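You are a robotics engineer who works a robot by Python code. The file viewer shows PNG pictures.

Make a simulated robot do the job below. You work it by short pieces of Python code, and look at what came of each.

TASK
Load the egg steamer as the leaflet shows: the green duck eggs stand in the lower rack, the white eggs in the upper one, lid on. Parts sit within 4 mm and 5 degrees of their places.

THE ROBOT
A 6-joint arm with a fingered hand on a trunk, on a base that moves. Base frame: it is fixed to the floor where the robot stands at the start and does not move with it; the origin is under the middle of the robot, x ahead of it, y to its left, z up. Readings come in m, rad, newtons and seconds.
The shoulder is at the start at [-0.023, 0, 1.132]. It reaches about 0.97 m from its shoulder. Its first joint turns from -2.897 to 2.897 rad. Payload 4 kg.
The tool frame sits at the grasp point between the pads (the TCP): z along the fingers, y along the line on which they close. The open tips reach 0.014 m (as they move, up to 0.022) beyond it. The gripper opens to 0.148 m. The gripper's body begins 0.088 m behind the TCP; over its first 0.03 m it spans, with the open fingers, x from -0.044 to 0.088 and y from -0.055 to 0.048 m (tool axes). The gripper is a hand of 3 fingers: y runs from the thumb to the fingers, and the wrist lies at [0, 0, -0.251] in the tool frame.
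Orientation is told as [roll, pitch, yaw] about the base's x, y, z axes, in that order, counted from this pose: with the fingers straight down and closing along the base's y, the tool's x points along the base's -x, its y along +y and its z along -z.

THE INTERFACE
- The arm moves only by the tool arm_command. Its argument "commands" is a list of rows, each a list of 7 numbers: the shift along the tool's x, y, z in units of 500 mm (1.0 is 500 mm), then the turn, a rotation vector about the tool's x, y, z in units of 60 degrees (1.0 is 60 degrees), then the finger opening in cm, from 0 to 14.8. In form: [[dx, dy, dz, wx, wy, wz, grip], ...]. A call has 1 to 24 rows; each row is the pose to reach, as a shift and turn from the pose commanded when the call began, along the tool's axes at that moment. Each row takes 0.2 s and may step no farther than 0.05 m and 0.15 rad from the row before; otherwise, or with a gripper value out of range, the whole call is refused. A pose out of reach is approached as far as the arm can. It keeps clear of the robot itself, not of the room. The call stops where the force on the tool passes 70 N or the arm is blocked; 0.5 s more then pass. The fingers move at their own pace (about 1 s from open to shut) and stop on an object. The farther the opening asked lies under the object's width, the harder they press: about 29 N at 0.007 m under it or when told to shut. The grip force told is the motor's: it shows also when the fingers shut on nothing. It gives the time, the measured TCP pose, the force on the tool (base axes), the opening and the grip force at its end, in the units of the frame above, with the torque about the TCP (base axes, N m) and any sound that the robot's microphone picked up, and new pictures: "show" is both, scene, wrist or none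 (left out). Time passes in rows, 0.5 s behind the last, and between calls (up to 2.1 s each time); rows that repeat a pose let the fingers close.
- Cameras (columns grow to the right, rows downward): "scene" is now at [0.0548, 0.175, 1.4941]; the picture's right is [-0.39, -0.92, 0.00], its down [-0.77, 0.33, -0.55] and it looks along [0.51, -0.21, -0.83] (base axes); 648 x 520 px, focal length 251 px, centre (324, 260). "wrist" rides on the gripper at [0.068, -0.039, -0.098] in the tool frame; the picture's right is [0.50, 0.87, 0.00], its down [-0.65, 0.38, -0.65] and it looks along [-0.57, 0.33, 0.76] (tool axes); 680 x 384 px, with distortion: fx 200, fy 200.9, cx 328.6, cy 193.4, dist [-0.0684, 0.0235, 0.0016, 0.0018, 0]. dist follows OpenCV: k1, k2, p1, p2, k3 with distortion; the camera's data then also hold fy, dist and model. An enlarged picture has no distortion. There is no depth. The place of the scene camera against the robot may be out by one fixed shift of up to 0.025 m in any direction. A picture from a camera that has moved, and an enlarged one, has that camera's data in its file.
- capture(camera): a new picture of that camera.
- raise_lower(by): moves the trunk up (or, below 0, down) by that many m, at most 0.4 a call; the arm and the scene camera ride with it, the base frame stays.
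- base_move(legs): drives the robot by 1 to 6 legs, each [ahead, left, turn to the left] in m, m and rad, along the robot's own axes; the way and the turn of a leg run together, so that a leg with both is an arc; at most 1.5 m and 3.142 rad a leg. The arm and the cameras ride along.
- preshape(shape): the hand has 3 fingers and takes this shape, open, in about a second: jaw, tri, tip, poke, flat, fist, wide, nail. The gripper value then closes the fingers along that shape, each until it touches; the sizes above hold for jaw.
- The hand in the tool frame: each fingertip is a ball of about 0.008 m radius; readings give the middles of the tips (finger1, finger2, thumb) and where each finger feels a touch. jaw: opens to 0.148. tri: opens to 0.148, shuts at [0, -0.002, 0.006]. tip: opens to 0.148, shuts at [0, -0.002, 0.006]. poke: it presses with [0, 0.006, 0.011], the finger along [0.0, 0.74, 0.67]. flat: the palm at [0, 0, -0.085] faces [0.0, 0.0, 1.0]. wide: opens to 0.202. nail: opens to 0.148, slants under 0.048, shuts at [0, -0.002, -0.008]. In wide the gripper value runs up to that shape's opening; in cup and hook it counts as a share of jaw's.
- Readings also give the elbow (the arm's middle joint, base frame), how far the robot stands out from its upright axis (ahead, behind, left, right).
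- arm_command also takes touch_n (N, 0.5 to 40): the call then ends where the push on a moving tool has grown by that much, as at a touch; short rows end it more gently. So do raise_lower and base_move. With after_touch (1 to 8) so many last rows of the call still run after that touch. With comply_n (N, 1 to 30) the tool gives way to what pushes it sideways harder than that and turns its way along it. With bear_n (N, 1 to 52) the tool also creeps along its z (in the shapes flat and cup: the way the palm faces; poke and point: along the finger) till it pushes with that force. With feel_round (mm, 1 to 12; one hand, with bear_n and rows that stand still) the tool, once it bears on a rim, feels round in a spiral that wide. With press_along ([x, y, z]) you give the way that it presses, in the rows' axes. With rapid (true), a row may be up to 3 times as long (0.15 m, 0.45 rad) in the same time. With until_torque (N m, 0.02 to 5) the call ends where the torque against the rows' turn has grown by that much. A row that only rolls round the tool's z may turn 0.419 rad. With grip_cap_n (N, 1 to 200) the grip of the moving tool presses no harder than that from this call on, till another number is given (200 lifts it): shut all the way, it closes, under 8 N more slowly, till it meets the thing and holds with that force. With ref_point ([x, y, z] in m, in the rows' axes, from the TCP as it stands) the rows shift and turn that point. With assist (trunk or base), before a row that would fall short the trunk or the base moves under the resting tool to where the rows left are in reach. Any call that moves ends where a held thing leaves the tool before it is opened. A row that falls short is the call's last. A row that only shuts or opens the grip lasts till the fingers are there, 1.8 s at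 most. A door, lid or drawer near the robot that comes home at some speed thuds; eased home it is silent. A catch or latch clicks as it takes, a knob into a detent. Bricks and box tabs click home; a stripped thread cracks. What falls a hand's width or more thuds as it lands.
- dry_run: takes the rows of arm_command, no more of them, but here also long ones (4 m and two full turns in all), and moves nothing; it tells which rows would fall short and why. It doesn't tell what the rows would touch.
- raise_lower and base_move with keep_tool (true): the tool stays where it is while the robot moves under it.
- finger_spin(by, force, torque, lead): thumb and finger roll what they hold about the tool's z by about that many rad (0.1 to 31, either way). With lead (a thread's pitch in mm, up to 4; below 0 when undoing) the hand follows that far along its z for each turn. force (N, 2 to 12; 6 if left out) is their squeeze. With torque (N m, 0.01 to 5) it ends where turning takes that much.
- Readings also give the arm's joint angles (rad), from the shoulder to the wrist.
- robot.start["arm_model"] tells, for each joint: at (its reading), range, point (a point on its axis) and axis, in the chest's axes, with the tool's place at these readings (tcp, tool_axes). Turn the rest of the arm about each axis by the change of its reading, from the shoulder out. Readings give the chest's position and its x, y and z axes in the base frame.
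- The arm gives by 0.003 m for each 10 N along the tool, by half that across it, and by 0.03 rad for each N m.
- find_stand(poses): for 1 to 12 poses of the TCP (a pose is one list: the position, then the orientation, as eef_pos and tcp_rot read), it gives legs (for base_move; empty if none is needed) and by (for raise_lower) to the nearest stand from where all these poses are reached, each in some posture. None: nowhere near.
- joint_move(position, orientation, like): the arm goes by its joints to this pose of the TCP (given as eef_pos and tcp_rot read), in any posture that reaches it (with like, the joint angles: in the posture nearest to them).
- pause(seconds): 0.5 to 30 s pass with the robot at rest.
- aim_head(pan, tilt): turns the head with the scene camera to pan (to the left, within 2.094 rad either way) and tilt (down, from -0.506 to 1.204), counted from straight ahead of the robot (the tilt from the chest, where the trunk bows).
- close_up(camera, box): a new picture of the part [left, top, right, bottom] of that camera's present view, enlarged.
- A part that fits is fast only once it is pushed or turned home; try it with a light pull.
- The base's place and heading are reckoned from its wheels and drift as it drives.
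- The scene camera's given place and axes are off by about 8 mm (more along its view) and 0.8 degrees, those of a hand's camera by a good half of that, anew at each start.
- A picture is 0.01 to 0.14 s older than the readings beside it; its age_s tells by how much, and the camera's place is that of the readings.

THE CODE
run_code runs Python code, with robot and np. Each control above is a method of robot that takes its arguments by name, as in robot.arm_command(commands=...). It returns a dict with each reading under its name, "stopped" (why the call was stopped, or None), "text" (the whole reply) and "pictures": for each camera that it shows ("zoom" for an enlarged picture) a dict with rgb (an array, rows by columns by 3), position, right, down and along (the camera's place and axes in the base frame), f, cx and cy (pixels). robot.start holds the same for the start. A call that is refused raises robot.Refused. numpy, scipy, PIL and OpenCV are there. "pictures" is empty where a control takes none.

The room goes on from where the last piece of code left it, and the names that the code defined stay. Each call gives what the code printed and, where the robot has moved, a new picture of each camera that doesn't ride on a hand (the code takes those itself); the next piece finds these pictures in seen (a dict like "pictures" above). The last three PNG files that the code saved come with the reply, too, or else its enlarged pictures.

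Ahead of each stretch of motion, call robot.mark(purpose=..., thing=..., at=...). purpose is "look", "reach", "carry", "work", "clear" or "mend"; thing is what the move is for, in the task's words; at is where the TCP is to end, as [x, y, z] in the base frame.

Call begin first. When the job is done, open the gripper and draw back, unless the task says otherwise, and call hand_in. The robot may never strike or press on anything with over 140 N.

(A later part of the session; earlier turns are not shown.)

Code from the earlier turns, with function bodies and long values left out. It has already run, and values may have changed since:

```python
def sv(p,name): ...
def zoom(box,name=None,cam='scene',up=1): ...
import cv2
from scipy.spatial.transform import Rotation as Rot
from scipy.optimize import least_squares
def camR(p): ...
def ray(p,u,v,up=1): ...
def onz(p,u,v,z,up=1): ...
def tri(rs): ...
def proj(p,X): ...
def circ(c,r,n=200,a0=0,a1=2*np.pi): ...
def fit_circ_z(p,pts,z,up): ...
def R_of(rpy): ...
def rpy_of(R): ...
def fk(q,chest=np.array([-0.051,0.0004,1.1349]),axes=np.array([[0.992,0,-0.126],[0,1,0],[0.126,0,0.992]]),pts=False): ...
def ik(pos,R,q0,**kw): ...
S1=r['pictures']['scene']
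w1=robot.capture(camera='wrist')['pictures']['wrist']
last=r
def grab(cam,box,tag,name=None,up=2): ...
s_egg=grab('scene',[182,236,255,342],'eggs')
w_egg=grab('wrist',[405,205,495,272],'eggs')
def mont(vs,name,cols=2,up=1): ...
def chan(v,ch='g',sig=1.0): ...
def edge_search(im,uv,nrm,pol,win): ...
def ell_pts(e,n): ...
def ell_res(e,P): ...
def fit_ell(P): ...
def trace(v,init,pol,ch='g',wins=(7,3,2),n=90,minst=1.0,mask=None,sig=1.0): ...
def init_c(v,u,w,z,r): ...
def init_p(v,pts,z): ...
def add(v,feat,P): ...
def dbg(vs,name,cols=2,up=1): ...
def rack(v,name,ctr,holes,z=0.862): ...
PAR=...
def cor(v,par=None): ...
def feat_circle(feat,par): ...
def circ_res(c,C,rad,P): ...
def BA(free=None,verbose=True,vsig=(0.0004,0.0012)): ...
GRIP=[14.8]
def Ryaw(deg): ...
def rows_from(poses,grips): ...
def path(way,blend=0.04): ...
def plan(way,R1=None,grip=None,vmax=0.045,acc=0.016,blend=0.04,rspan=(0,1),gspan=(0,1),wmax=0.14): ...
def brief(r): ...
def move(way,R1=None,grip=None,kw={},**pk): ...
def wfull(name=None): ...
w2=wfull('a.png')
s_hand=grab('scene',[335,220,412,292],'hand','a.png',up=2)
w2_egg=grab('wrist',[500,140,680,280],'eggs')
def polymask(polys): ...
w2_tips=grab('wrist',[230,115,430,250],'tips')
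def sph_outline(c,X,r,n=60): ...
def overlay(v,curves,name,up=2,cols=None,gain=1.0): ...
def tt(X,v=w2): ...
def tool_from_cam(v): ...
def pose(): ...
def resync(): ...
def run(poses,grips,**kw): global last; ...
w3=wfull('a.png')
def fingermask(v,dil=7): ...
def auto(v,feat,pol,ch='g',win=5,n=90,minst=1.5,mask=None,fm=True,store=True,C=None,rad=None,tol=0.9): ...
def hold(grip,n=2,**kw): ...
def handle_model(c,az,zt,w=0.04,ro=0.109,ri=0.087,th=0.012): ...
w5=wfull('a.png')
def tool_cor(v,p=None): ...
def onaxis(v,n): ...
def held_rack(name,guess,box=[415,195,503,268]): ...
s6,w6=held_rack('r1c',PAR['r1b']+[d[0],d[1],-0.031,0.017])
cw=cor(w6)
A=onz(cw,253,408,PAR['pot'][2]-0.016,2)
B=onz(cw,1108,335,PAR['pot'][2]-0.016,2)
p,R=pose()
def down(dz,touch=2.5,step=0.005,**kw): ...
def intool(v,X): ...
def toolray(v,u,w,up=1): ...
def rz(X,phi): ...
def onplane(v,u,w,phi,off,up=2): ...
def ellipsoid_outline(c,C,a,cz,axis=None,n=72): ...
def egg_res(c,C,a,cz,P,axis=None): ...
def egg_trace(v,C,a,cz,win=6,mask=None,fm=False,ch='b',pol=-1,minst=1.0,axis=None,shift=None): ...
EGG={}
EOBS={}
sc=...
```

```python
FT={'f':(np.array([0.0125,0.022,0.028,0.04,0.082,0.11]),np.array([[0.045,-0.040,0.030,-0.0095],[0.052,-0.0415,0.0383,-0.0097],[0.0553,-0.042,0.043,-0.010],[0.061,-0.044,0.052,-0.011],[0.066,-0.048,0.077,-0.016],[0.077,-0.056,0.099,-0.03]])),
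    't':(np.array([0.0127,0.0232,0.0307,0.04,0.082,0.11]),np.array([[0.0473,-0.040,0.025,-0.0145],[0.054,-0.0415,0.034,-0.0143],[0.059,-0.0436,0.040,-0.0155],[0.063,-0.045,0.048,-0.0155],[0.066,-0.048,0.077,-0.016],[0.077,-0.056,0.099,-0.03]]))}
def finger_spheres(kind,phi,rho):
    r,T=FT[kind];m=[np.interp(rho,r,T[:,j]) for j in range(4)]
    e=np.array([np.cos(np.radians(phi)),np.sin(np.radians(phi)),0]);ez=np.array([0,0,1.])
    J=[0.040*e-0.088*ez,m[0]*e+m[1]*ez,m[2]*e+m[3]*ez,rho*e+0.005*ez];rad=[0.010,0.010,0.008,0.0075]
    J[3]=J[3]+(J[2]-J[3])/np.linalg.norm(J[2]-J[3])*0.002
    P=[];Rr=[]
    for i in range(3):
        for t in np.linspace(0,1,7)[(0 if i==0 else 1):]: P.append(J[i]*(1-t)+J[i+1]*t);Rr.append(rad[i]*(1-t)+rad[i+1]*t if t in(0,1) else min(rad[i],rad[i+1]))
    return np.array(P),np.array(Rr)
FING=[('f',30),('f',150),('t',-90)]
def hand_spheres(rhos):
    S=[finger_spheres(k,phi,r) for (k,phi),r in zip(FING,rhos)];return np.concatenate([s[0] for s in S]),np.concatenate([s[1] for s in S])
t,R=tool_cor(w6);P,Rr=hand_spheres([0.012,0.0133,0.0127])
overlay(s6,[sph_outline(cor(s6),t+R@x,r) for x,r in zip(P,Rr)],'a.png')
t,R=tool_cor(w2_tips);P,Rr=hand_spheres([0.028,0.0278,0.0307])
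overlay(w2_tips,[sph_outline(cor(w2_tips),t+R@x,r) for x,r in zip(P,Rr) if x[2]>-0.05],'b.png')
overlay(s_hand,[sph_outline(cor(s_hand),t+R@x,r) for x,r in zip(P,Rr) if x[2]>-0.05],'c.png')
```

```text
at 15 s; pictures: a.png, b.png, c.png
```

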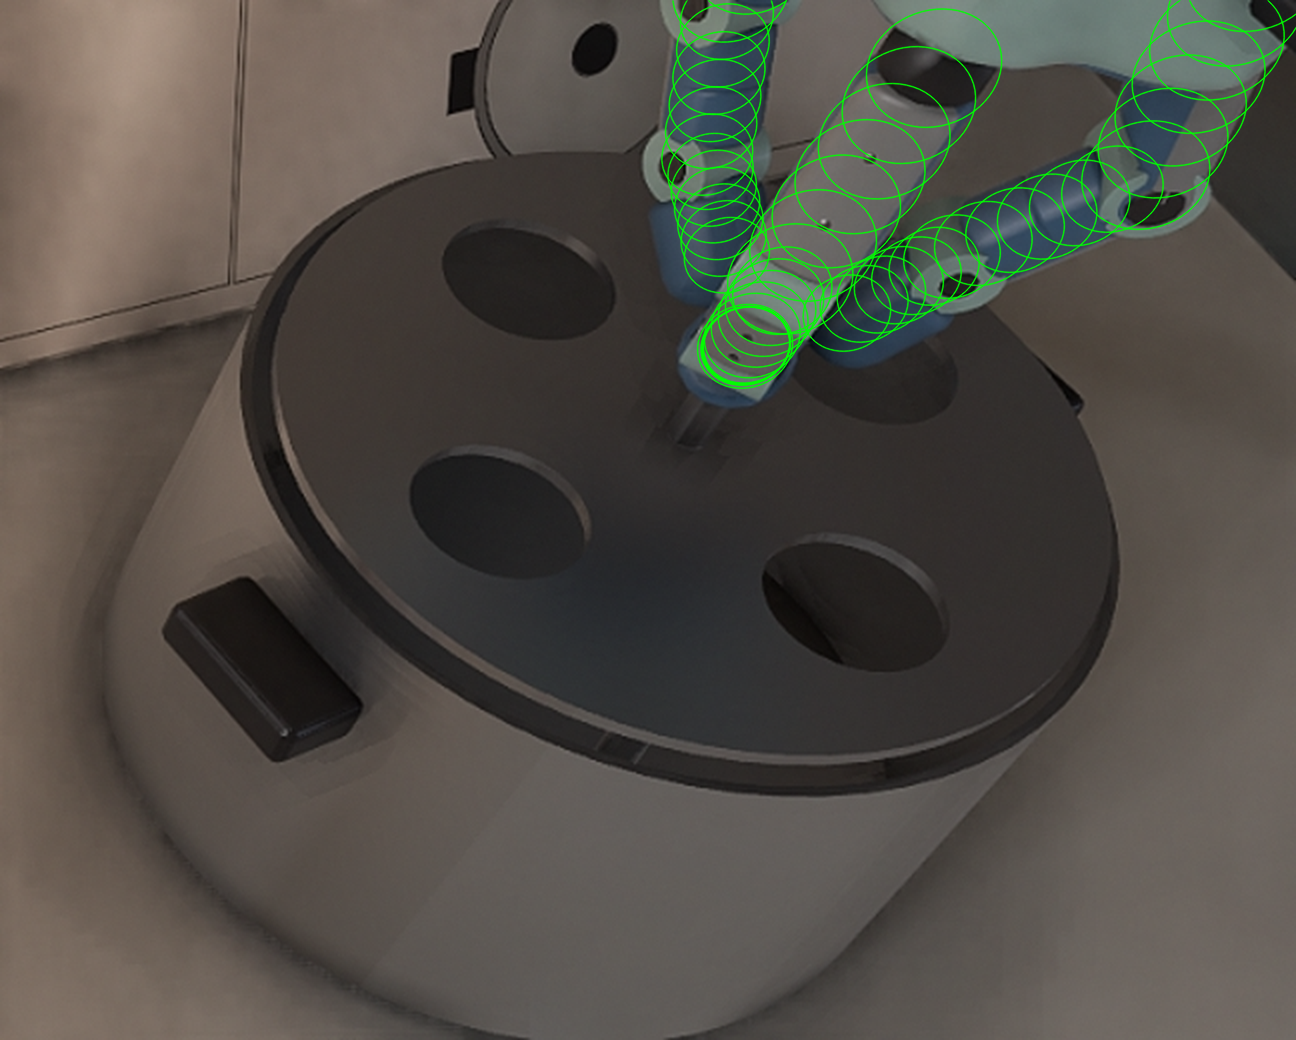

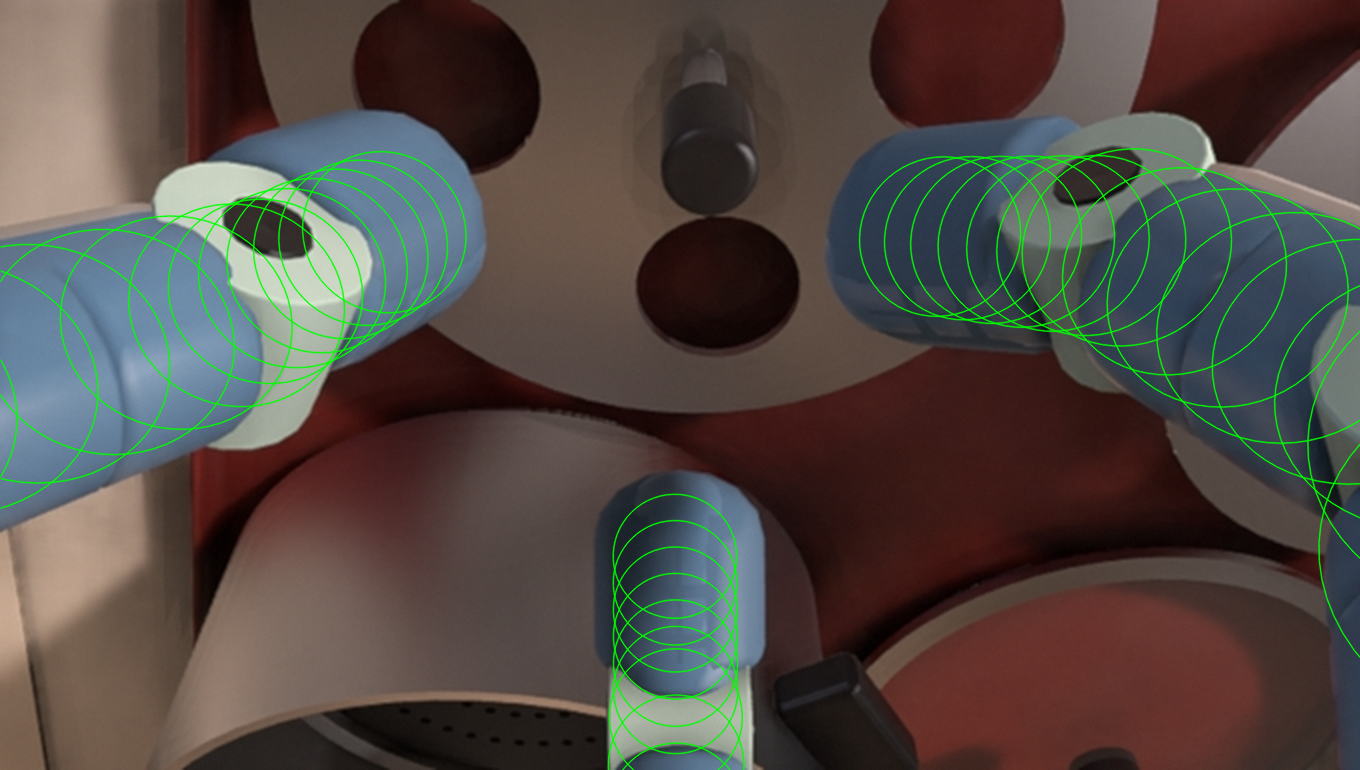

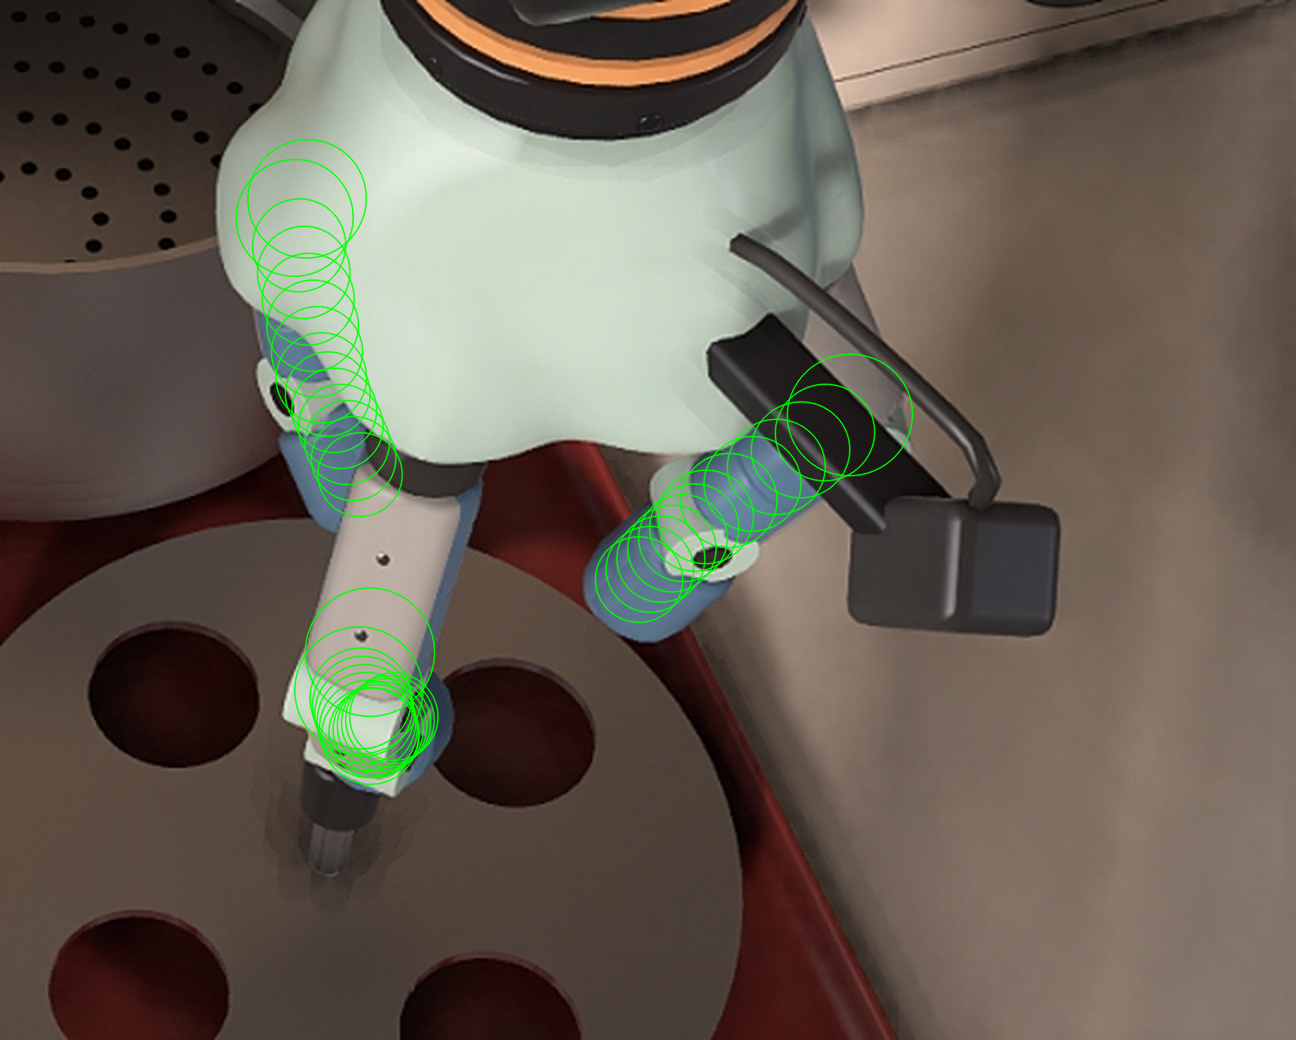

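```python
def ell_dist(P,C,a,c):
    d=np.atleast_2d(P)-C;r=np.hypot(d[:,0],d[:,1]);z=np.abs(d[:,2]);t=np.arctan2(z*a,r*c)
    for _ in range(6):
        x,y=a*np.cos(t),c*np.sin(t);dx,dy=-a*np.sin(t),c*np.cos(t)
        t=np.clip(t-((x-r)*dx+(y-z)*dy)/np.maximum(dx*dx+dy*dy-(x-r)*x-(y-z)*y,1e-4),0,np.pi/2)
    x,y=a*np.cos(t),c*np.sin(t);D=np.hypot(r-x,z-y)*np.sign((r/a)**2+(z/c)**2-1)
    n=np.c_[np.cos(t)/a*d[:,0]/np.maximum(r,1e-9),np.cos(t)/a*d[:,1]/np.maximum(r,1e-9),np.sin(t)/c*np.sign(d[:,2])];n/=np.linalg.norm(n,axis=1)[:,None]
    return D,n
EF=np.array([[np.cos(np.radians(p)),np.sin(np.radians(p)),0] for _,p in FING])
def grasp(R,h,a,c,pad=0.0055):
    # egg centre at origin; tips' plane h above the centre along the hand's axis; solve for centring and rho
    def f(x):
        t=R@np.array([x[0],x[1],-h-0.005]);T=t+(x[2]*EF+[0,0,0.005])@R.T;return ell_dist(T,np.zeros(3),a,c)[0]-pad
    x=np.array([0,0,0.027])
    for _ in range(5):
        r0=f(x);J=np.array([(f(x+1e-5*np.eye(3)[i])-r0)/1e-5 for i in range(3)]).T;x=x-np.linalg.solve(J,r0)
    t=R@np.array([x[0],x[1],-h-0.005]);T=t+(x[2]*EF+[0,0,0.005])@R.T;n=ell_dist(T,np.zeros(3),a,c)[1]
    return t,x[2],np.degrees(np.arcsin(n@(-R[:,2])))
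def clear(P,Rr,zc,a,c,rim,nb=(1,-1,0),Rw=0.0859):
    # frame: pot axis at origin, plate z=0, own egg at (0.0491,0,zc)
    rr=np.hypot(P[:,0],P[:,1]);dz=P[:,2]-rim
    wall=np.where(dz<0,Rw-rr,np.hypot(np.maximum(Rw-rr,0),dz))-Rr
    kn=np.where(P[:,2]>0.042,np.hypot(np.maximum(rr-0.008,0),P[:,2]-0.042),np.where(P[:,2]>0.025,rr-0.008,np.minimum(np.hypot(rr-0.008,0.025-P[:,2]),rr-0.004)))-Rr
    eg=[ (ell_dist(P,np.array([0,0.0491*s,zc]) if s else np.array([-0.0491,0,zc]),a,c)[0]-Rr).min() for s in nb]
    return wall.min(),kn.min(),min(eg) if eg else 1,(P[:,2]-Rr).min()
def Rgrip(tilt,side,roll):
    # tilt: the wrist leans to -x (pot's middle); side: to +y
    return Rot.from_rotvec(np.radians([-side,-tilt,0])).as_matrix()@Ryaw(roll)
def evalg(tilt,side,roll,h,a,c,rim=0.068,op=0.002,nb=(1,-1,0),fat=0.001):
    zc=c*np.sqrt(1-(0.0178/a)**2);R=Rgrip(tilt,side,roll);t,rho,sl=grasp(R,h,a,c)
    P,Rr=hand_spheres([rho+op]*3);P=np.array([0.0491,0,zc])+t+P@R.T
    return np.array(clear(P,Rr+fat,zc,a,c,rim,nb)),rho,sl
for nm,a,c in [('green',0.023,0.031),('white',0.0215,0.0285)]:
  for h in (0.0,0.008,0.012,0.016,0.020):
    best=[]
    for tilt in range(0,41,5):
        for side in (-20,-10,0,10,20):
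            for roll in range(0,360,10):
                if side<0: continue
                cl,rho,sl=evalg(tilt,side,roll,h,a,c);best.append((cl.min(),tilt,side,roll,cl,rho,sl))
    best.sort(key=lambda x:-x[0])
    for b in best[:3]: print(nm,h,b[1:4],np.round(b[4]*1000,1),round(b[5],4),np.round(b[6]))
```

```text
green 0.0 (35, 20, 300) [0.5 0.2 0.4 2.6] 0.0297 [  5. -13.   5.]
green 0.0 (25, 0, 50) [ 0.8  0.8  0.3 -0.5] 0.029 [ 9. -1. -7.]
green 0.0 (25, 0, 130) [ 0.8  0.8  0.3 -0.5] 0.029 [-1.  9. -7.]
green 0.008 (30, 10, 300) [2.8 1.4 0.8 9.8] 0.0285 [14.  1. 18.]
green 0.008 (20, 20, 70) [0.4 5.2 0.5 7.9] 0.0284 [12. 19.  2.]
green 0.008 (30, 0, 130) [ 8.3 -0.   0.7  4.9] 0.0284 [ 9. 21.  4.]
green 0.012 (20, 10, 60) [ 3.   2.3  1.2 18. ] 0.0272 [20. 19.  9.]
green 0.012 (25, 20, 70) [ 1.7  4.2  0.9 11.8] 0.0275 [19. 24.  8.]
green 0.012 (35, 10, 300) [ 8.1  0.7  1.1 11.7] 0.0276 [20.  8. 25.]
green 0.016 (25, 20, 70) [ 1.9  3.8  2.7 16.1] 0.026 [25. 30. 15.]
green 0.016 (25, 20, 310) [ 1.9  1.9  2.7 16.1] 0.026 [30. 15. 25.]
green 0.016 (15, 10, 60) [ 1.8  2.1  5.7 23.4] 0.0258 [24. 25. 16.]
green 0.02 (25, 10, 310) [ 4.4  5.7  5.6 25.5] 0.0239 [33. 23. 33.]
green 0.02 (20, 10, 70) [ 7.1  8.1  3.9 26. ] 0.0239 [31. 32. 23.]
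green 0.02 (15, 10, 70) [ 3.2  9.3  6.4 26.4] 0.0239 [29. 32. 23.]
white 0.0 (35, 20, 300) [ 1.2 -0.3  2.8 -0.7] 0.0281 [  5. -12.   5.]
white 0.0 (30, 20, 60) [-0.1  1.4 -0.2 -1. ] 0.0279 [  4.   6. -11.]
white 0.0 (35, 20, 60) [ 1.2  2.7 -1.2 -0.8] 0.0281 [  5.   5. -12.]
white 0.008 (20, 10, 60) [ 2.1  2.6  1.8 10.5] 0.0266 [15. 15.  4.]
white 0.008 (35, 10, 300) [7.3 1.3 1.5 4.5] 0.027 [15.  2. 19.]
white 0.008 (30, 20, 310) [2.8 1.6 1.  4.2] 0.027 [19.  2. 15.]
white 0.012 (25, 20, 70) [2.5 2.8 3.6 8.7] 0.0257 [20. 25. 10.]
white 0.012 (30, 10, 310) [ 4.1  5.6  2.1 12.9] 0.0257 [23. 10. 23.]
white 0.012 (25, 10, 180) [ 2.7  2.1  2.  12.4] 0.0256 [10. 23. 21.]
white 0.016 (20, 10, 70) [ 4.7  7.4  3.5 18.3] 0.024 [27. 28. 18.]
white 0.016 (30, 10, 310) [ 6.6  4.2  3.5 17.1] 0.0241 [29. 18. 30.]
white 0.016 (25, 0, 240) [ 3.   3.1  4.4 14.8] 0.024 [19. 24. 31.]
white 0.02 (20, 10, 70) [ 7.5  6.8  7.  22.7] 0.0218 [34. 35. 27.]
white 0.02 (25, 10, 190) [ 5.7  6.   4.7 22.6] 0.0218 [27. 35. 36.]
white 0.02 (25, 10, 70) [11.3  6.   4.7 22.2] 0.0218 [35. 36. 27.]
at 15 s; pictures: none, as the robot has not moved
```

```python
from scipy.optimize import minimize
def optg(a,c,nb,roll0,side0,smax=22,tmax=30,rim=0.068):
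    def f(x):
        cl,rho,sl=evalg(x[0],x[1],x[2],x[3]/1000,a,c,nb=nb,rim=rim)
        return -min(cl.min(),0.006)*1000+0.5*max(0,sl.max()-smax)+0.3*max(0,np.hypot(x[0],x[1])-tmax)+0.01*np.hypot(x[0],x[1])+0.01*x[3]
    x0=np.array([22,side0,roll0,12.]);s=minimize(f,x0,method='Nelder-Mead',options=dict(initial_simplex=np.vstack([x0,x0+np.diag([5,6,8,2])]),maxfev=500,xatol=0.1,fatol=0.01))
    cl,rho,sl=evalg(*s.x[:3],s.x[3]/1000,a,c,nb=nb,rim=rim);return s.x,cl,rho,sl
GR={}
for nm,a,c in [('green',0.023,0.031),('white',0.0215,0.0285)]:
    for nb in [(),(1,),(1,-1,0)]:
        for roll0,side0 in [(65,10),(185,10),(305,10),(115,-10),(235,-10),(355,-10)]:
            x,cl,rho,sl=optg(a,c,nb+((0,) if len(nb)==1 else ()),roll0,side0);GR[nm,nb,roll0]=(x,cl)
            print(nm,nb,np.round(x,1),np.round(cl*1000,1),round(rho,4),np.round(sl))
```

```text
green () [25.5  7.7 66.5 10.7] [   6.     8.3 1000.    14.7] 0.0277 [20. 18.  6.]
green () [ 33.8   8.7 182.3  10.4] [   6.     6.  1000.    10.2] 0.028 [ 5. 22. 18.]
green () [ 34.7   9.3 308.4  11.1] [   6.     6.1 1000.    12.8] 0.0279 [20.  6. 22.]
green () [ 24.6  -9.9 115.5  10.7] [   6.     6.  1000.    15.4] 0.0277 [18. 19.  6.]
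green () [ 34.8  -8.7 232.2  10.9] [   6.     6.  1000.    12.2] 0.0279 [ 5. 19. 22.]
green () [ 33.6  -9.4 357.3  10.6] [   6.     6.  1000.    10.8] 0.028 [22.  5. 18.]
green (1,) [23.4  8.6 64.4 12.7] [ 6.   6.   9.  17.6] 0.0271 [22. 20.  9.]
green (1,) [ 34.    7.2 181.1  10. ] [5.8 5.8 5.9 9. ] 0.0281 [ 4. 22. 16.]
green (1,) [ 33.5   5.3 303.3  10.1] [4.8 4.8 4.8 9.7] 0.0281 [16.  5. 22.]
green (1,) [ 17.6  -9.9 119.   13.9] [ 2.8  2.8  2.8 21.1] 0.0266 [22. 22. 12.]
green (1,) [ 28.  -11.5 234.6  12.3] [ 2.7  2.7  2.7 16.7] 0.0273 [ 8. 21. 22.]
green (1,) [ 23.7 -11.  361.2  12.5] [ 1.3  1.3  1.2 16.9] 0.0272 [22.  9. 20.]
green (1, -1, 0) [17.6  9.8 61.4 14.8] [ 3.2  3.2  3.2 22. ] 0.0262 [23. 23. 14.]
green (1, -1, 0) [ 23.5  11.  178.7  12.5] [ 1.3  1.3  1.3 16.9] 0.0271 [ 9. 22. 20.]
green (1, -1, 0) [ 27.9  11.  304.8  12.2] [ 2.7  2.6  2.6 16.4] 0.0274 [21.  8. 22.]
green (1, -1, 0) [ 17.6  -9.9 119.   13.9] [ 2.8  2.8  2.8 21.1] 0.0266 [22. 22. 12.]
green (1, -1, 0) [ 28.  -11.5 234.5  12.3] [ 2.7  2.7  2.7 16.7] 0.0273 [ 8. 21. 22.]
green (1, -1, 0) [ 23.7 -11.  361.2  12.5] [ 1.3  1.3  1.2 16.9] 0.0272 [22.  9. 20.]
white () [26.8  9.7 63.5  6. ] [   6.     6.1 1000.     6.1] 0.0271 [14. 12. -0.]
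white () [ 32.5   9.7 184.3  10.4] [   6.     6.  1000.     8.4] 0.0263 [ 7. 22. 19.]
white () [ 33.9   8.2 308.3  10.4] [   6.     6.1 1000.     8.8] 0.0263 [19.  7. 22.]
white () [ 26.8  -3.  119.2   8.4] [   6.     6.  1000.     6.1] 0.0266 [13. 19.  4.]
white () [ 33.8  -8.6 231.3  10.5] [   6.     6.  1000.     9.2] 0.0263 [ 7. 20. 22.]
white () [ 32.5 -10.2 355.4  10.5] [   6.     6.1 1000.     8.7] 0.0263 [22.  7. 20.]
white (1,) [26.7  6.4 62.1  7.1] [ 6.   6.  10.3  6. ] 0.0269 [16. 13.  2.]
white (1,) [ 33.    8.1 183.1  10. ] [6.  6.  6.6 7. ] 0.0264 [ 6. 22. 18.]
white (1,) [ 32.7   6.2 305.3  10. ] [5.1 5.1 5.1 7.6] 0.0264 [18.  6. 22.]
white (1,) [ 19.3  -9.2 118.1  12.7] [ 3.3  3.3  3.3 15.7] 0.0253 [21. 22. 12.]
white (1,) [ 28.7 -10.6 233.3  11.4] [ 3.5  3.5  3.5 12.2] 0.0259 [ 9. 21. 22.]
white (1,) [ 24.3  -7.9 361.8  11.2] [ 1.9  1.9  1.9 11. ] 0.0258 [22.  9. 19.]
white (1, -1, 0) [20.1 13.5 65.2 11.8] [ 3.3  3.4  3.3 12.9] 0.0256 [20. 22. 10.]
white (1, -1, 0) [ 24.5  12.2 181.7  11.9] [ 2.3  2.3  2.3 13.4] 0.0257 [10. 22. 22.]
white (1, -1, 0) [ 28.6  10.2 306.2  11.3] [ 3.5  3.4  3.4 12. ] 0.0259 [21.  8. 22.]
white (1, -1, 0) [ 19.3  -9.2 118.1  12.7] [ 3.3  3.3  3.3 15.7] 0.0253 [21. 22. 12.]
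white (1, -1, 0) [ 29.  -11.4 232.3  11.5] [ 3.7  3.7  3.7 12.6] 0.0259 [ 9. 22. 22.]
white (1, -1, 0) [ 24.3  -7.9 361.8  11.2] [ 1.9  1.9  1.9 11. ] 0.0258 [22.  9. 19.]
at 15 s; pictures: none, as the robot has not moved
```

```python
def fit_eggs():
    for k in EGG:
        g=k[0]=='G';a,c=(0.0229,0.0313) if g else (0.0214,0.0285);z0=0.8625 if g else 0.8583
        s=least_squares(lambda x:np.concatenate([egg_res(cor(v),x,a,c,P)*0.3 for v,P in EOBS[k]]+[[(x[2]-z0)/0.0004]]),EGG[k][:3],loss='soft_l1',x_scale=0.001);EGG[k]=np.r_[s.x,a,c];print(k,EGG[k])
fit_eggs()
S1c=dict(S1);S1c['cam']='scene';S1c['t']=1.9
print('wall/table line',onz(cor(S1c),174,234,0.822),onz(cor(S1c),170,365,0.822),'back',onz(cor(S1c),360,193,0.822))
def Rtau(tau,tilt):
    # thumb toward azimuth tau, wrist leaning the other way
    t=np.radians(tau);ax=np.array([np.sin(t),-np.cos(t),0]);return Rot.from_rotvec(ax*np.radians(tilt)).as_matrix()@Ryaw(tau+90)
print(-Rtau(0,20)[:,2],-Rtau(0,20)[:,1])
BODY=np.array([[0.068,-0.039,-0.098],[0.08,-0.046,-0.112],[0,0,-0.11],[0,0,-0.18],[0,0,-0.251]]);BODYR=np.array([0.02,0.02,0.055,0.05,0.065])
def wall_y(x): return 0.52-0.1*(x-0.45)-0.005
CH=np.array([0.1426,0.0313,1.136])
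def pickclear(k,tau,tilt,h,present,op=0.005):
    E=EGG[k];R=Rtau(tau,tilt);t,rho,sl=grasp(R,h,E[3],E[4]);P,Rr=hand_spheres([rho+op]*3);P=E[:3]+t+P@R.T
    m=1
    for s in np.arange(0,0.05,0.008):
        for j in present:
            if j!=k: m=min(m,(ell_dist(P-R[:,2]*s,EGG[j][:3],*EGG[j][3:])[0]-Rr-0.001).min())
    A=np.vstack([P,E[:3]+t+BODY@R.T]);w=(wall_y(A[:,0])-A[:,1]-np.r_[Rr,BODYR]).min()
    return m,w,E[:3]+t,R
present=list(EGG)
for k in ['G_2r','G_2l','G_3l','G_4r']:
    for tau in range(-330,-100,15):
        m,w,t,R=pickclear(k,tau,22,0.013,present)
        q,e=ik(t,R,[-0.55,0.9,0,1.2,0,1.0,np.clip(-1.05-np.radians(tau+90),-2.9,2.9)],chest=CH)
        print(k,tau,round(m*1000,1),round(w*1000),np.round(q,2),round(e,3))
```

```text
W_nr [0.5676 0.3514 0.8582 0.0214 0.0285]
W_nl [0.5745 0.423  0.8583 0.0214 0.0285]
G_2r [0.6389 0.3444 0.8625 0.0229 0.0313]
G_2l [0.6458 0.4159 0.8625 0.0229 0.0313]
W_3r [0.7107 0.3375 0.8584 0.0214 0.0285]
G_3l [0.7174 0.409  0.8625 0.0229 0.0313]
G_4r [0.7822 0.3305 0.8626 0.0229 0.0313]
W_4l [0.7893 0.4021 0.8583 0.0214 0.0285]
wall/table line [0.9546 0.4814 0.822 ] [0.5145 0.5259 0.822 ] back [ 0.8887 -0.2017  0.822 ]
[-0.342  -0.      0.9397] [ 0.9397 -0.      0.342 ]
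G_2r -330 3.9 122 [-0.55  0.58  0.    1.98  0.14  0.08  3.  ] 0.017
G_2r -315 -1.6 115 [-0.55  0.58  0.    1.96  0.21  0.13  2.69] 0.0
G_2r -300 1.2 110 [-0.5   0.59  0.    1.92  0.64  0.24  1.98] 0.0
G_2r -285 10.3 108 [-0.46  0.62  0.    1.86  0.68  0.38  1.67] 0.0
G_2r -270 13.5 107 [-0.43  0.65  0.    1.78  0.62  0.52  1.46] 0.0
G_2r -255 3.4 107 [-0.42  0.69  0.    1.68  0.55  0.67  1.29] 0.0
G_2r -240 -1.5 88 [-0.42  0.74  0.    1.57  0.46  0.81  1.13] 0.0
G_2r -225 2.0 72 [-0.43  0.8   0.    1.45  0.38  0.95  0.97] 0.0
G_2r -210 11.5 60 [-0.45  0.85  0.    1.34  0.3   1.08  0.8 ] 0.0
G_2r -195 19.4 53 [-0.47  0.9   0.    1.24  0.21  1.19  0.63] 0.0
G_2r -180 10.1 51 [-0.51  0.94  0.    1.15  0.13  1.28  0.46] 0.0
G_2r -165 -0.5 52 [-0.54  0.97  0.    1.08  0.04  1.34  0.27] 0.0
G_2r -150 -5.8 29 [-0.58  0.99  0.    1.06 -0.04  1.37  0.09] 0.0
G_2r -135 -2.5 10 [-0.62  0.99  0.    1.07 -0.13  1.37 -0.1 ] 0.0
G_2r -120 1.4 -4 [-0.66  0.97  0.    1.11 -0.22  1.33 -0.28] 0.0
G_2r -105 10.4 -11 [-0.69  0.94  0.    1.19 -0.31  1.26 -0.46] 0.0
G_2l -330 -5.8 49 [-0.64  0.66  0.    1.82  0.2   0.14  3.  ] 0.029
G_2l -315 -2.5 43 [-0.65  0.66  0.    1.78 -0.02  0.22  3.  ] 0.003
G_2l -300 1.1 38 [-0.62  0.67  0.    1.75  0.33  0.28  2.39] 0.0
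G_2l -285 10.3 36 [-0.57  0.69  0.    1.7   0.5   0.4   1.96] 0.0
G_2l -270 10.2 35 [-0.54  0.73  0.    1.61  0.52  0.55  1.68] 0.0
G_2l -255 -0.3 35 [-0.53  0.78  0.    1.51  0.49  0.71  1.46] 0.0
G_2l -240 -5.6 16 [-0.52  0.83  0.    1.39  0.43  0.86  1.28] 0.0
G_2l -225 -5.9 0 [-0.53  0.89  0.    1.25  0.36  1.02  1.1 ] 0.0
G_2l -210 -2.5 -12 [-0.54  0.96  0.    1.11  0.29  1.17  0.92] 0.0
G_2l -195 7.0 -19 [-0.56  1.03  0.    0.97  0.22  1.31  0.75] 0.0
G_2l -180 18.3 -21 [-0.59  1.1   0.    0.83  0.14  1.43  0.56] 0.0
G_2l -165 11.0 -20 [-0.63  1.15  0.    0.71  0.06  1.53  0.36] 0.0
G_2l -150 -0.1 -43 [-0.66  1.19  0.    0.64 -0.02  1.59  0.15] 0.0
G_2l -135 -5.8 -62 [-0.7   1.2   0.    0.63 -0.11  1.6  -0.06] 0.0
G_2l -120 -2.4 -76 [-0.73  1.17  0.    0.69 -0.2   1.55 -0.26] 0.0
G_2l -105 7.1 -83 [-0.77  1.12  0.    0.8  -0.28  1.47 -0.45] 0.0
G_3l -330 -1.8 49 [-0.56  0.75  0.    1.59  0.13  0.29  3.  ] 0.024
G_3l -315 -5.8 43 [-0.58  0.76  0.    1.55  0.04  0.35  2.88] 0.0
G_3l -300 -2.4 38 [-0.53  0.77  0.    1.51  0.31  0.43  2.36] 0.0
G_3l -285 7.1 35 [-0.5   0.81  0.    1.44  0.42  0.56  1.99] 0.0
G_3l -270 13.6 35 [-0.47  0.85  0.    1.34  0.44  0.71  1.72] 0.0
G_3l -255 3.5 34 [-0.46  0.91  0.    1.2   0.42  0.88  1.5 ] 0.0
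G_3l -240 -1.4 16 [-0.46  0.99  0.    1.04  0.38  1.06  1.31] 0.0
G_3l -225 -1.7 0 [-0.47  1.08  0.    0.85  0.32  1.24  1.12] 0.0
G_3l -210 1.0 -12 [-0.48  1.2   0.    0.59  0.27  1.45  0.95] 0.0
G_3l -195 10.1 -19 [-0.5   1.38  0.    0.21  0.21  1.7   0.77] 0.004
G_3l -180 18.4 -21 [-0.53  1.38  0.    0.21  0.13  1.72  0.54] 0.014
G_3l -165 14.7 -21 [-0.56  1.38  0.    0.21  0.05  1.73  0.31] 0.021
G_3l -150 4.3 -44 [-0.6   1.38  0.    0.21 -0.04  1.73  0.08] 0.024
G_3l -135 -1.2 -62 [-0.63  1.38  0.    0.21 -0.13  1.73 -0.15] 0.023
G_3l -120 1.4 -76 [-0.67  1.39  0.    0.21 -0.22  1.73 -0.38] 0.019
G_3l -105 10.5 -83 [-0.69  1.4   0.    0.21 -0.3   1.71 -0.61] 0.011
G_4r -330 3.9 121 [-0.43  0.78  0.    1.49  0.03  0.37  3.  ] 0.005
G_4r -315 -1.6 115 [-0.4   0.79  0.    1.46  0.23  0.43  2.55] 0.0
G_4r -300 1.2 110 [-0.37  0.82  0.    1.4   0.39  0.54  2.14] 0.0
G_4r -285 10.4 107 [-0.34  0.86  0.    1.3   0.44  0.69  1.84] 0.0
G_4r -270 20.8 107 [-0.32  0.92  0.    1.17  0.44  0.86  1.61] 0.0
G_4r -255 25.1 106 [-0.31  1.    0.    1.01  0.4   1.04  1.41] 0.0
G_4r -240 29.4 87 [-0.32  1.1   0.    0.8   0.36  1.23  1.22] 0.0
G_4r -225 30.5 72 [-0.33  1.25  0.    0.48  0.3   1.47  1.06] 0.0
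G_4r -210 25.8 60 [-0.35  1.37  0.    0.21  0.25  1.65  0.87] 0.009
G_4r -195 23.1 53 [-0.37  1.37  0.    0.21  0.18  1.67  0.64] 0.021
G_4r -180 13.3 51 [-0.4   1.37  0.    0.21  0.1   1.69  0.41] 0.029
G_4r -165 3.3 51 [-0.43  1.37  0.    0.21  0.01  1.7   0.18] 0.034
G_4r -150 -1.5 28 [-0.47  1.37  0.    0.21 -0.08  1.7  -0.05] 0.035
G_4r -135 2.1 10 [-0.5   1.37  0.    0.21 -0.17  1.69 -0.29] 0.032
G_4r -120 11.6 -4 [-0.53  1.38  0.    0.21 -0.26  1.68 -0.52] 0.025
G_4r -105 19.6 -11 [-0.56  1.38  0.    0.21 -0.33  1.66 -0.75] 0.015
at 15 s; pictures: none, as the robot has not moved
```

```python
def evalt(dtau,tilt,h,a,c,rim=0.068,op=0.002,nb=(1,-1,0),fat=0.001,lift=0):
    zc=c*np.sqrt(1-(0.0178/a)**2);R=Rtau(dtau,tilt);t,rho,sl=grasp(R,h,a,c)
    P,Rr=hand_spheres([rho+op]*3);P=np.array([0.0491,0,zc+lift])+t+P@R.T
    B=np.array([0.0491,0,zc])+t+BODY[:2]@R.T
    return np.array(clear(P,Rr+fat,zc,a,c,rim,nb)),rho,sl,(B[:,2]-0.02-rim).min()
for nm,a,c in [('green',0.0229,0.0313),('white',0.0214,0.0285)]:
    for nb in [(1,0),(1,-1,0)]:
        for tilt in (18,20,22,25,28):
            for h in (0.010,0.012,0.014):
                b=max([(evalt(dt,tilt,h,a,c,nb=nb)[0].min(),dt) for dt in range(-44,-15,2)]);cl,rho,sl,cb=evalt(b[1],tilt,h,a,c,nb=nb)
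                print(nm,nb,tilt,h,b[1],np.round(cl*1000,1),np.round(sl),round(cb,3))
pc=PAR['pot']
for al,tau in [(-88,-114),(-178,-204),(-268,-294),(-358,-330),(-268,-240)]:
    R=Rtau(tau,23);t,rho,sl=grasp(R,0.012,0.0229,0.0313)
    for zz in (0.8696,0.96,1.05):
        P=np.array([pc[0]+0.0491*np.cos(np.radians(al)),pc[1]+0.0491*np.sin(np.radians(al)),zz])+t
        q,e=ik(P,R,[0.8,0.7,0,1.6,0.1,0.8,np.clip(-2.45-np.radians(tau+90),-2.9,2.9)],chest=CH);print(al,tau,zz,np.round(q,2),round(e,4))
```

```text
green (1, 0) 18 0.01 -32 [-0.7  1.2 16.7 17.8] [16. 16.  6.] 0.052
green (1, 0) 18 0.012 -32 [ 0.5  1.1 16.9 19.8] [19. 19.  9.] 0.054
green (1, 0) 18 0.014 -30 [ 1.2  2.7 15.7 21.9] [21. 21. 12.] 0.056
green (1, 0) 20 0.01 -30 [ 0.9  2.6 14.4 17.2] [16. 16.  5.] 0.052
green (1, 0) 20 0.012 -30 [ 1.7  2.2 14.7 19.3] [19. 19.  8.] 0.054
green (1, 0) 20 0.014 -28 [ 2.5  3.8 13.4 21.3] [22. 22. 12.] 0.056
green (1, 0) 22 0.01 -28 [ 2.   4.  12.  16.7] [17. 17.  5.] 0.052
green (1, 0) 22 0.012 -28 [ 3.   3.5 12.3 18.8] [19. 19.  8.] 0.054
green (1, 0) 22 0.014 -26 [ 4.   4.9 11.1 20.8] [22. 22. 11.] 0.056
green (1, 0) 25 0.01 -26 [ 4.   5.3  9.  15.9] [17. 17.  4.] 0.052
green (1, 0) 25 0.012 -24 [ 5.   6.5  7.7 18. ] [20. 20.  7.] 0.053
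green (1, 0) 25 0.014 -22 [ 6.   7.7  6.6 20.1] [23. 23. 11.] 0.055
green (1, 0) 28 0.01 -24 [ 5.9  6.6  5.9 15.2] [18. 18.  4.] 0.051
green (1, 0) 28 0.012 -24 [ 6.3  6.1  6.2 17.2] [21. 21.  7.] 0.053
green (1, 0) 28 0.014 -24 [ 6.5  5.6  6.6 19.3] [24. 24. 10.] 0.055
green (1, -1, 0) 18 0.01 -32 [-0.7  1.2  2.7 17.8] [16. 16.  6.] 0.052
green (1, -1, 0) 18 0.012 -32 [ 0.5  1.1  3.8 19.8] [19. 19.  9.] 0.054
green (1, -1, 0) 18 0.014 -30 [ 1.2  2.7  3.7 21.9] [21. 21. 12.] 0.056
green (1, -1, 0) 20 0.01 -30 [ 0.9  2.6  1.2 17.2] [16. 16.  5.] 0.052
green (1, -1, 0) 20 0.012 -30 [ 1.7  2.2  2.3 19.3] [19. 19.  8.] 0.054
green (1, -1, 0) 20 0.014 -28 [ 2.5  3.8  2.2 21.3] [22. 22. 12.] 0.056
green (1, -1, 0) 22 0.01 -30 [ 1.7  2.3  1.  16.7] [17. 17.  5.] 0.052
green (1, -1, 0) 22 0.012 -30 [ 1.9  1.8  2.1 18.8] [19. 19.  8.] 0.054
green (1, -1, 0) 22 0.014 -28 [ 3.7  3.2  2.  20.8] [22. 22. 11.] 0.056
green (1, -1, 0) 25 0.01 -30 [ 1.6  1.9  0.8 15.9] [17. 17.  4.] 0.052
green (1, -1, 0) 25 0.012 -30 [ 1.7  1.4  1.8 18. ] [20. 20.  7.] 0.053
green (1, -1, 0) 25 0.014 -28 [ 3.5  2.6  1.6 20.1] [23. 23. 11.] 0.055
green (1, -1, 0) 28 0.01 -30 [ 1.4  1.5  0.5 15.2] [18. 18.  4.] 0.051
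green (1, -1, 0) 28 0.012 -30 [ 1.5  1.   1.5 17.2] [21. 21.  7.] 0.053
green (1, -1, 0) 28 0.014 -28 [ 3.3  2.2  1.3 19.3] [24. 24. 10.] 0.055
white (1, 0) 18 0.01 -32 [-0.6  0.6 18.2 14.1] [17. 17.  8.] 0.048
white (1, 0) 18 0.012 -32 [ 0.3  0.4 18.5 16.1] [20. 20. 11.] 0.05
white (1, 0) 18 0.014 -30 [ 1.1  1.6 17.3 18.2] [23. 23. 15.] 0.052
white (1, 0) 20 0.01 -30 [ 0.7  1.9 16.  13.6] [17. 17.  8.] 0.048
white (1, 0) 20 0.012 -30 [ 1.7  1.6 16.3 15.6] [20. 20. 11.] 0.05
white (1, 0) 20 0.014 -28 [ 2.6  2.9 15.1 17.7] [23. 23. 14.] 0.052
white (1, 0) 22 0.01 -28 [ 2.1  3.3 13.6 13.1] [18. 18.  7.] 0.048
white (1, 0) 22 0.012 -26 [ 2.9  4.5 12.3 15.1] [21. 21. 11.] 0.05
white (1, 0) 22 0.014 -26 [ 4.3  4.1 12.8 17.2] [24. 24. 14.] 0.052
white (1, 0) 25 0.01 -26 [ 4.5  4.5 10.6 12.3] [18. 18.  7.] 0.048
white (1, 0) 25 0.012 -24 [ 5.5  5.8  9.4 14.3] [21. 21. 10.] 0.05
white (1, 0) 25 0.014 -22 [ 6.5  6.9  8.4 16.4] [25. 25. 14.] 0.051
white (1, 0) 28 0.01 -24 [ 6.8  5.9  7.5 11.5] [19. 19.  6.] 0.047
white (1, 0) 28 0.012 -22 [ 7.8  7.1  6.2 13.6] [22. 22. 10.] 0.049
white (1, 0) 28 0.014 -22 [ 9.   6.5  6.7 15.7] [25. 25. 14.] 0.051
white (1, -1, 0) 18 0.01 -32 [-0.6  0.6  5.2 14.1] [17. 17.  8.] 0.048
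white (1, -1, 0) 18 0.012 -32 [ 0.3  0.4  6.3 16.1] [20. 20. 11.] 0.05
white (1, -1, 0) 18 0.014 -30 [ 1.1  1.6  6.4 18.2] [23. 23. 15.] 0.052
white (1, -1, 0) 20 0.01 -30 [ 0.7  1.9  3.7 13.6] [17. 17.  8.] 0.048
white (1, -1, 0) 20 0.012 -30 [ 1.7  1.6  4.9 15.6] [20. 20. 11.] 0.05
white (1, -1, 0) 20 0.014 -28 [ 2.6  2.9  5.  17.7] [23. 23. 14.] 0.052
white (1, -1, 0) 22 0.01 -28 [ 2.1  3.3  2.3 13.1] [18. 18.  7.] 0.048
white (1, -1, 0) 22 0.012 -28 [ 3.2  2.8  3.4 15.1] [21. 21. 11.] 0.05
white (1, -1, 0) 22 0.014 -26 [ 4.3  4.1  3.6 17.2] [24. 24. 14.] 0.052
white (1, -1, 0) 25 0.01 -28 [ 3.8  2.8  2.  12.3] [18. 18.  7.] 0.048
white (1, -1, 0) 25 0.012 -28 [ 4.1  2.3  3.1 14.3] [21. 21. 10.] 0.05
white (1, -1, 0) 25 0.014 -26 [ 6.   3.6  3.1 16.4] [25. 25. 14.] 0.051
white (1, -1, 0) 28 0.01 -28 [ 3.7  2.5  1.7 11.5] [19. 19.  6.] 0.047
white (1, -1, 0) 28 0.012 -28 [ 3.9  1.9  2.7 13.6] [22. 22. 10.] 0.049
white (1, -1, 0) 28 0.014 -26 [ 5.8  3.1  2.7 15.7] [25. 25. 14.] 0.051
-88 -114 0.8696 [ 0.68  0.7   0.    1.68 -0.54  0.63 -1.39] 0.0
-88 -114 0.96 [ 0.7   0.55  0.    1.65 -0.44  0.78 -1.53] 0.0
-88 -114 1.05 [ 0.71  0.43  0.    1.57 -0.37  0.97 -1.65] 0.0
-178 -204 0.8696 [ 0.79  0.84  0.    1.41 -0.06  1.18 -0.35] 0.0
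-178 -204 0.96 [ 0.81  0.7   0.    1.38 -0.06  1.35 -0.38] 0.0
-178 -204 1.05 [ 0.82  0.6   0.    1.29 -0.07  1.54 -0.4 ] 0.0
-268 -294 0.8696 [0.91 0.73 0.   1.66 0.56 0.96 0.68] 0.0
-268 -294 0.96 [0.93 0.57 0.   1.64 0.5  1.12 0.77] 0.0
-268 -294 1.05 [0.95 0.46 0.   1.56 0.46 1.3  0.86] 0.0
-358 -330 0.8696 [0.91 0.74 0.   1.64 0.75 0.78 1.14] 0.0
-358 -330 0.96 [0.93 0.59 0.   1.62 0.65 0.92 1.28] 0.0
-358 -330 1.05 [0.95 0.47 0.   1.53 0.57 1.09 1.4 ] 0.0
-268 -240 0.8696 [0.78 0.84 0.   1.4  0.2  1.21 0.14] 0.0
-268 -240 0.96 [0.8  0.7  0.   1.38 0.19 1.37 0.16] 0.0
-268 -240 1.05 [0.81 0.6  0.   1.29 0.18 1.57 0.18] 0.0
at 15 s; pictures: none, as the robot has not moved
```

```python
ORI=[(-122.0,0.0)]
def plan2(way,ori=None,grip=None,gat=0.0,vmax=0.046,acc=0.016,blend=0.05,rspan=(0,1),wmax=0.142):
    p0,R0=pose();o0=np.array(ORI[0]);o1=o0 if ori is None else np.array(ori,float)
    Rc=Rot.from_matrix(Rtau(*o0).T@R0).as_rotvec()
    P,L=path([p0]+list(way),blend);T=L[-1]
    for n in range(1,60):
        k=np.arange(n);w=np.minimum(np.minimum((k+0.75)*acc,(n-k-0.25)*acc),vmax)
        if w.sum()<T: continue
        s=np.cumsum(w)/w.sum();fr=np.clip((s-rspan[0])/(rspan[1]-rspan[0]),0,1)
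        Rs=[Rtau(*(o0+(o1-o0)*f))@Rot.from_rotvec(Rc*(1-f)).as_matrix() for f in fr]
        st=[np.linalg.norm(Rot.from_matrix(a.T@b).as_rotvec()) for a,b in zip([R0]+Rs[:-1],Rs)]
        if max(st)<=wmax: break
    poses=[(np.array([np.interp(si*T,L,P[:,j]) for j in range(3)]),R) for si,R in zip(s,Rs)]
    grips=[GRIP[0] if (grip is None or si<gat) else grip for si in s]
    return poses,grips,tuple(o1)
def go(way,ori=None,grip=None,kw={},dry=False,**pk):
    poses,grips,o1=plan2(way,ori,grip,**pk)
    if dry:
        print(len(poses),robot.dry_run(commands=rows_from(poses[:24],grips[:24]))['text']);return
    while len(poses)>24:
        r=run(poses[:24],grips[:24],**kw);poses,grips=poses[24:],grips[24:]
        if r['stopped']: return r
    r=run(poses,grips,**kw);ORI[0]=o1;return r
def egg_grasp(k,tau,tilt,h):
    E=EGG[k];R=Rtau(tau,tilt);t,rho,sl=grasp(R,h,E[3],E[4]);return E[:3]+t,R,rho
g,R,rho=egg_grasp('G_2r',-193,25,0.012);print(g,rho,pickclear('G_2r',-193,25,0.012,present)[:2])
hov=g-R[:,2]*0.05
p,_=pose()
way=[[p[0],p[1],0.995],[hov[0]+0.005,hov[1]-0.03,0.995],hov]
go(way,(-193,25),5.2,gat=0.1,rspan=(0.1,0.92),dry=True)
```

```text
[0.6436 0.3433 0.879 ] 0.02723360772361478 (np.float64(0.01581338906690974), np.float64(0.05330265525479684))
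21 every row is in reach
fingertips at the last pose, as now bent (base frame): [[0.669, 0.348, 0.916], [0.664, 0.328, 0.916], [0.649, 0.342, 0.924]]
at 15 s; pictures: scene
```

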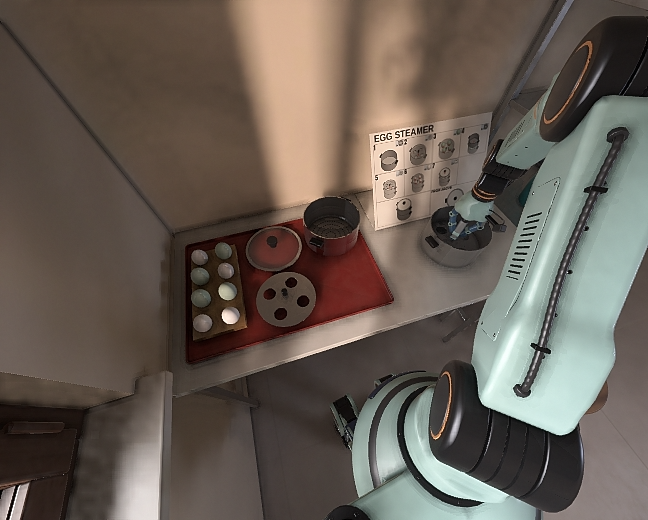

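```python
robot.mark(purpose='clear',thing='lower rack',at=[float(p[0]),float(p[1]),0.98])
hold(5.2,1)
w8=grab('wrist',[90,0,570,310],'potrack','a.png')
w8r=grab('wrist',[190,0,470,240],'potrack')
PAR['rL']=np.array([pc[0],pc[1],0.850,np.radians(1.9)])
for h in 'h1','h2','h3': auto(w8r,('rL',h),1,'l',n=40,win=7,minst=0.4)
auto(w8,('pot','rim'),1,'r',n=160,win=6,minst=0.5,mask=lambda P:P[:,1]<270)
dbg([w8,w8r],'b.png')
```

```text
{'t': 16.2, 'stopped': None, 'eef_pos': [0.5484, -0.3525, 0.8958], 'tcp_rot': [0.0, 0.002, -0.566], 'force': [0.5, 0.1, 0.6], 'torque': [0.03, 0.02, 0.01], 'opening': 0.0507, 'gripper_force': 0.0, 'fingertips': [[0.0293, 0.017, 0.0055], [-0.0299, 0.0171, 0.0057], [0.0001, -0.0328, 0.0059]]}
['mean force: [-0.3, 0.09, 0.57]', 'joint angles: [0.799, 0.656, 0.0, 1.684, 0.136, 0.721, -1.902]', "joints allow a turn about the tool's z of: [4.887, -1.047]", 'chest position: [0.1426, 0.0312, 1.136]']
cmd [ 0.5477 -0.3519  0.8946] cam-tcp [ 0.547  -0.3513  0.893 ] [ -0.0854   0.2018 -32.4632]
('rL', 'h1') 11 shift mm [0.3 1.1 0. ]
('rL', 'h2') 40 shift mm [-0.9  1.4 -0.2]
('pot', 'rim') 27 shift mm [ 0.3  0.2 -0.6]
at 16 s; pictures: scene, a.png, b.png
```

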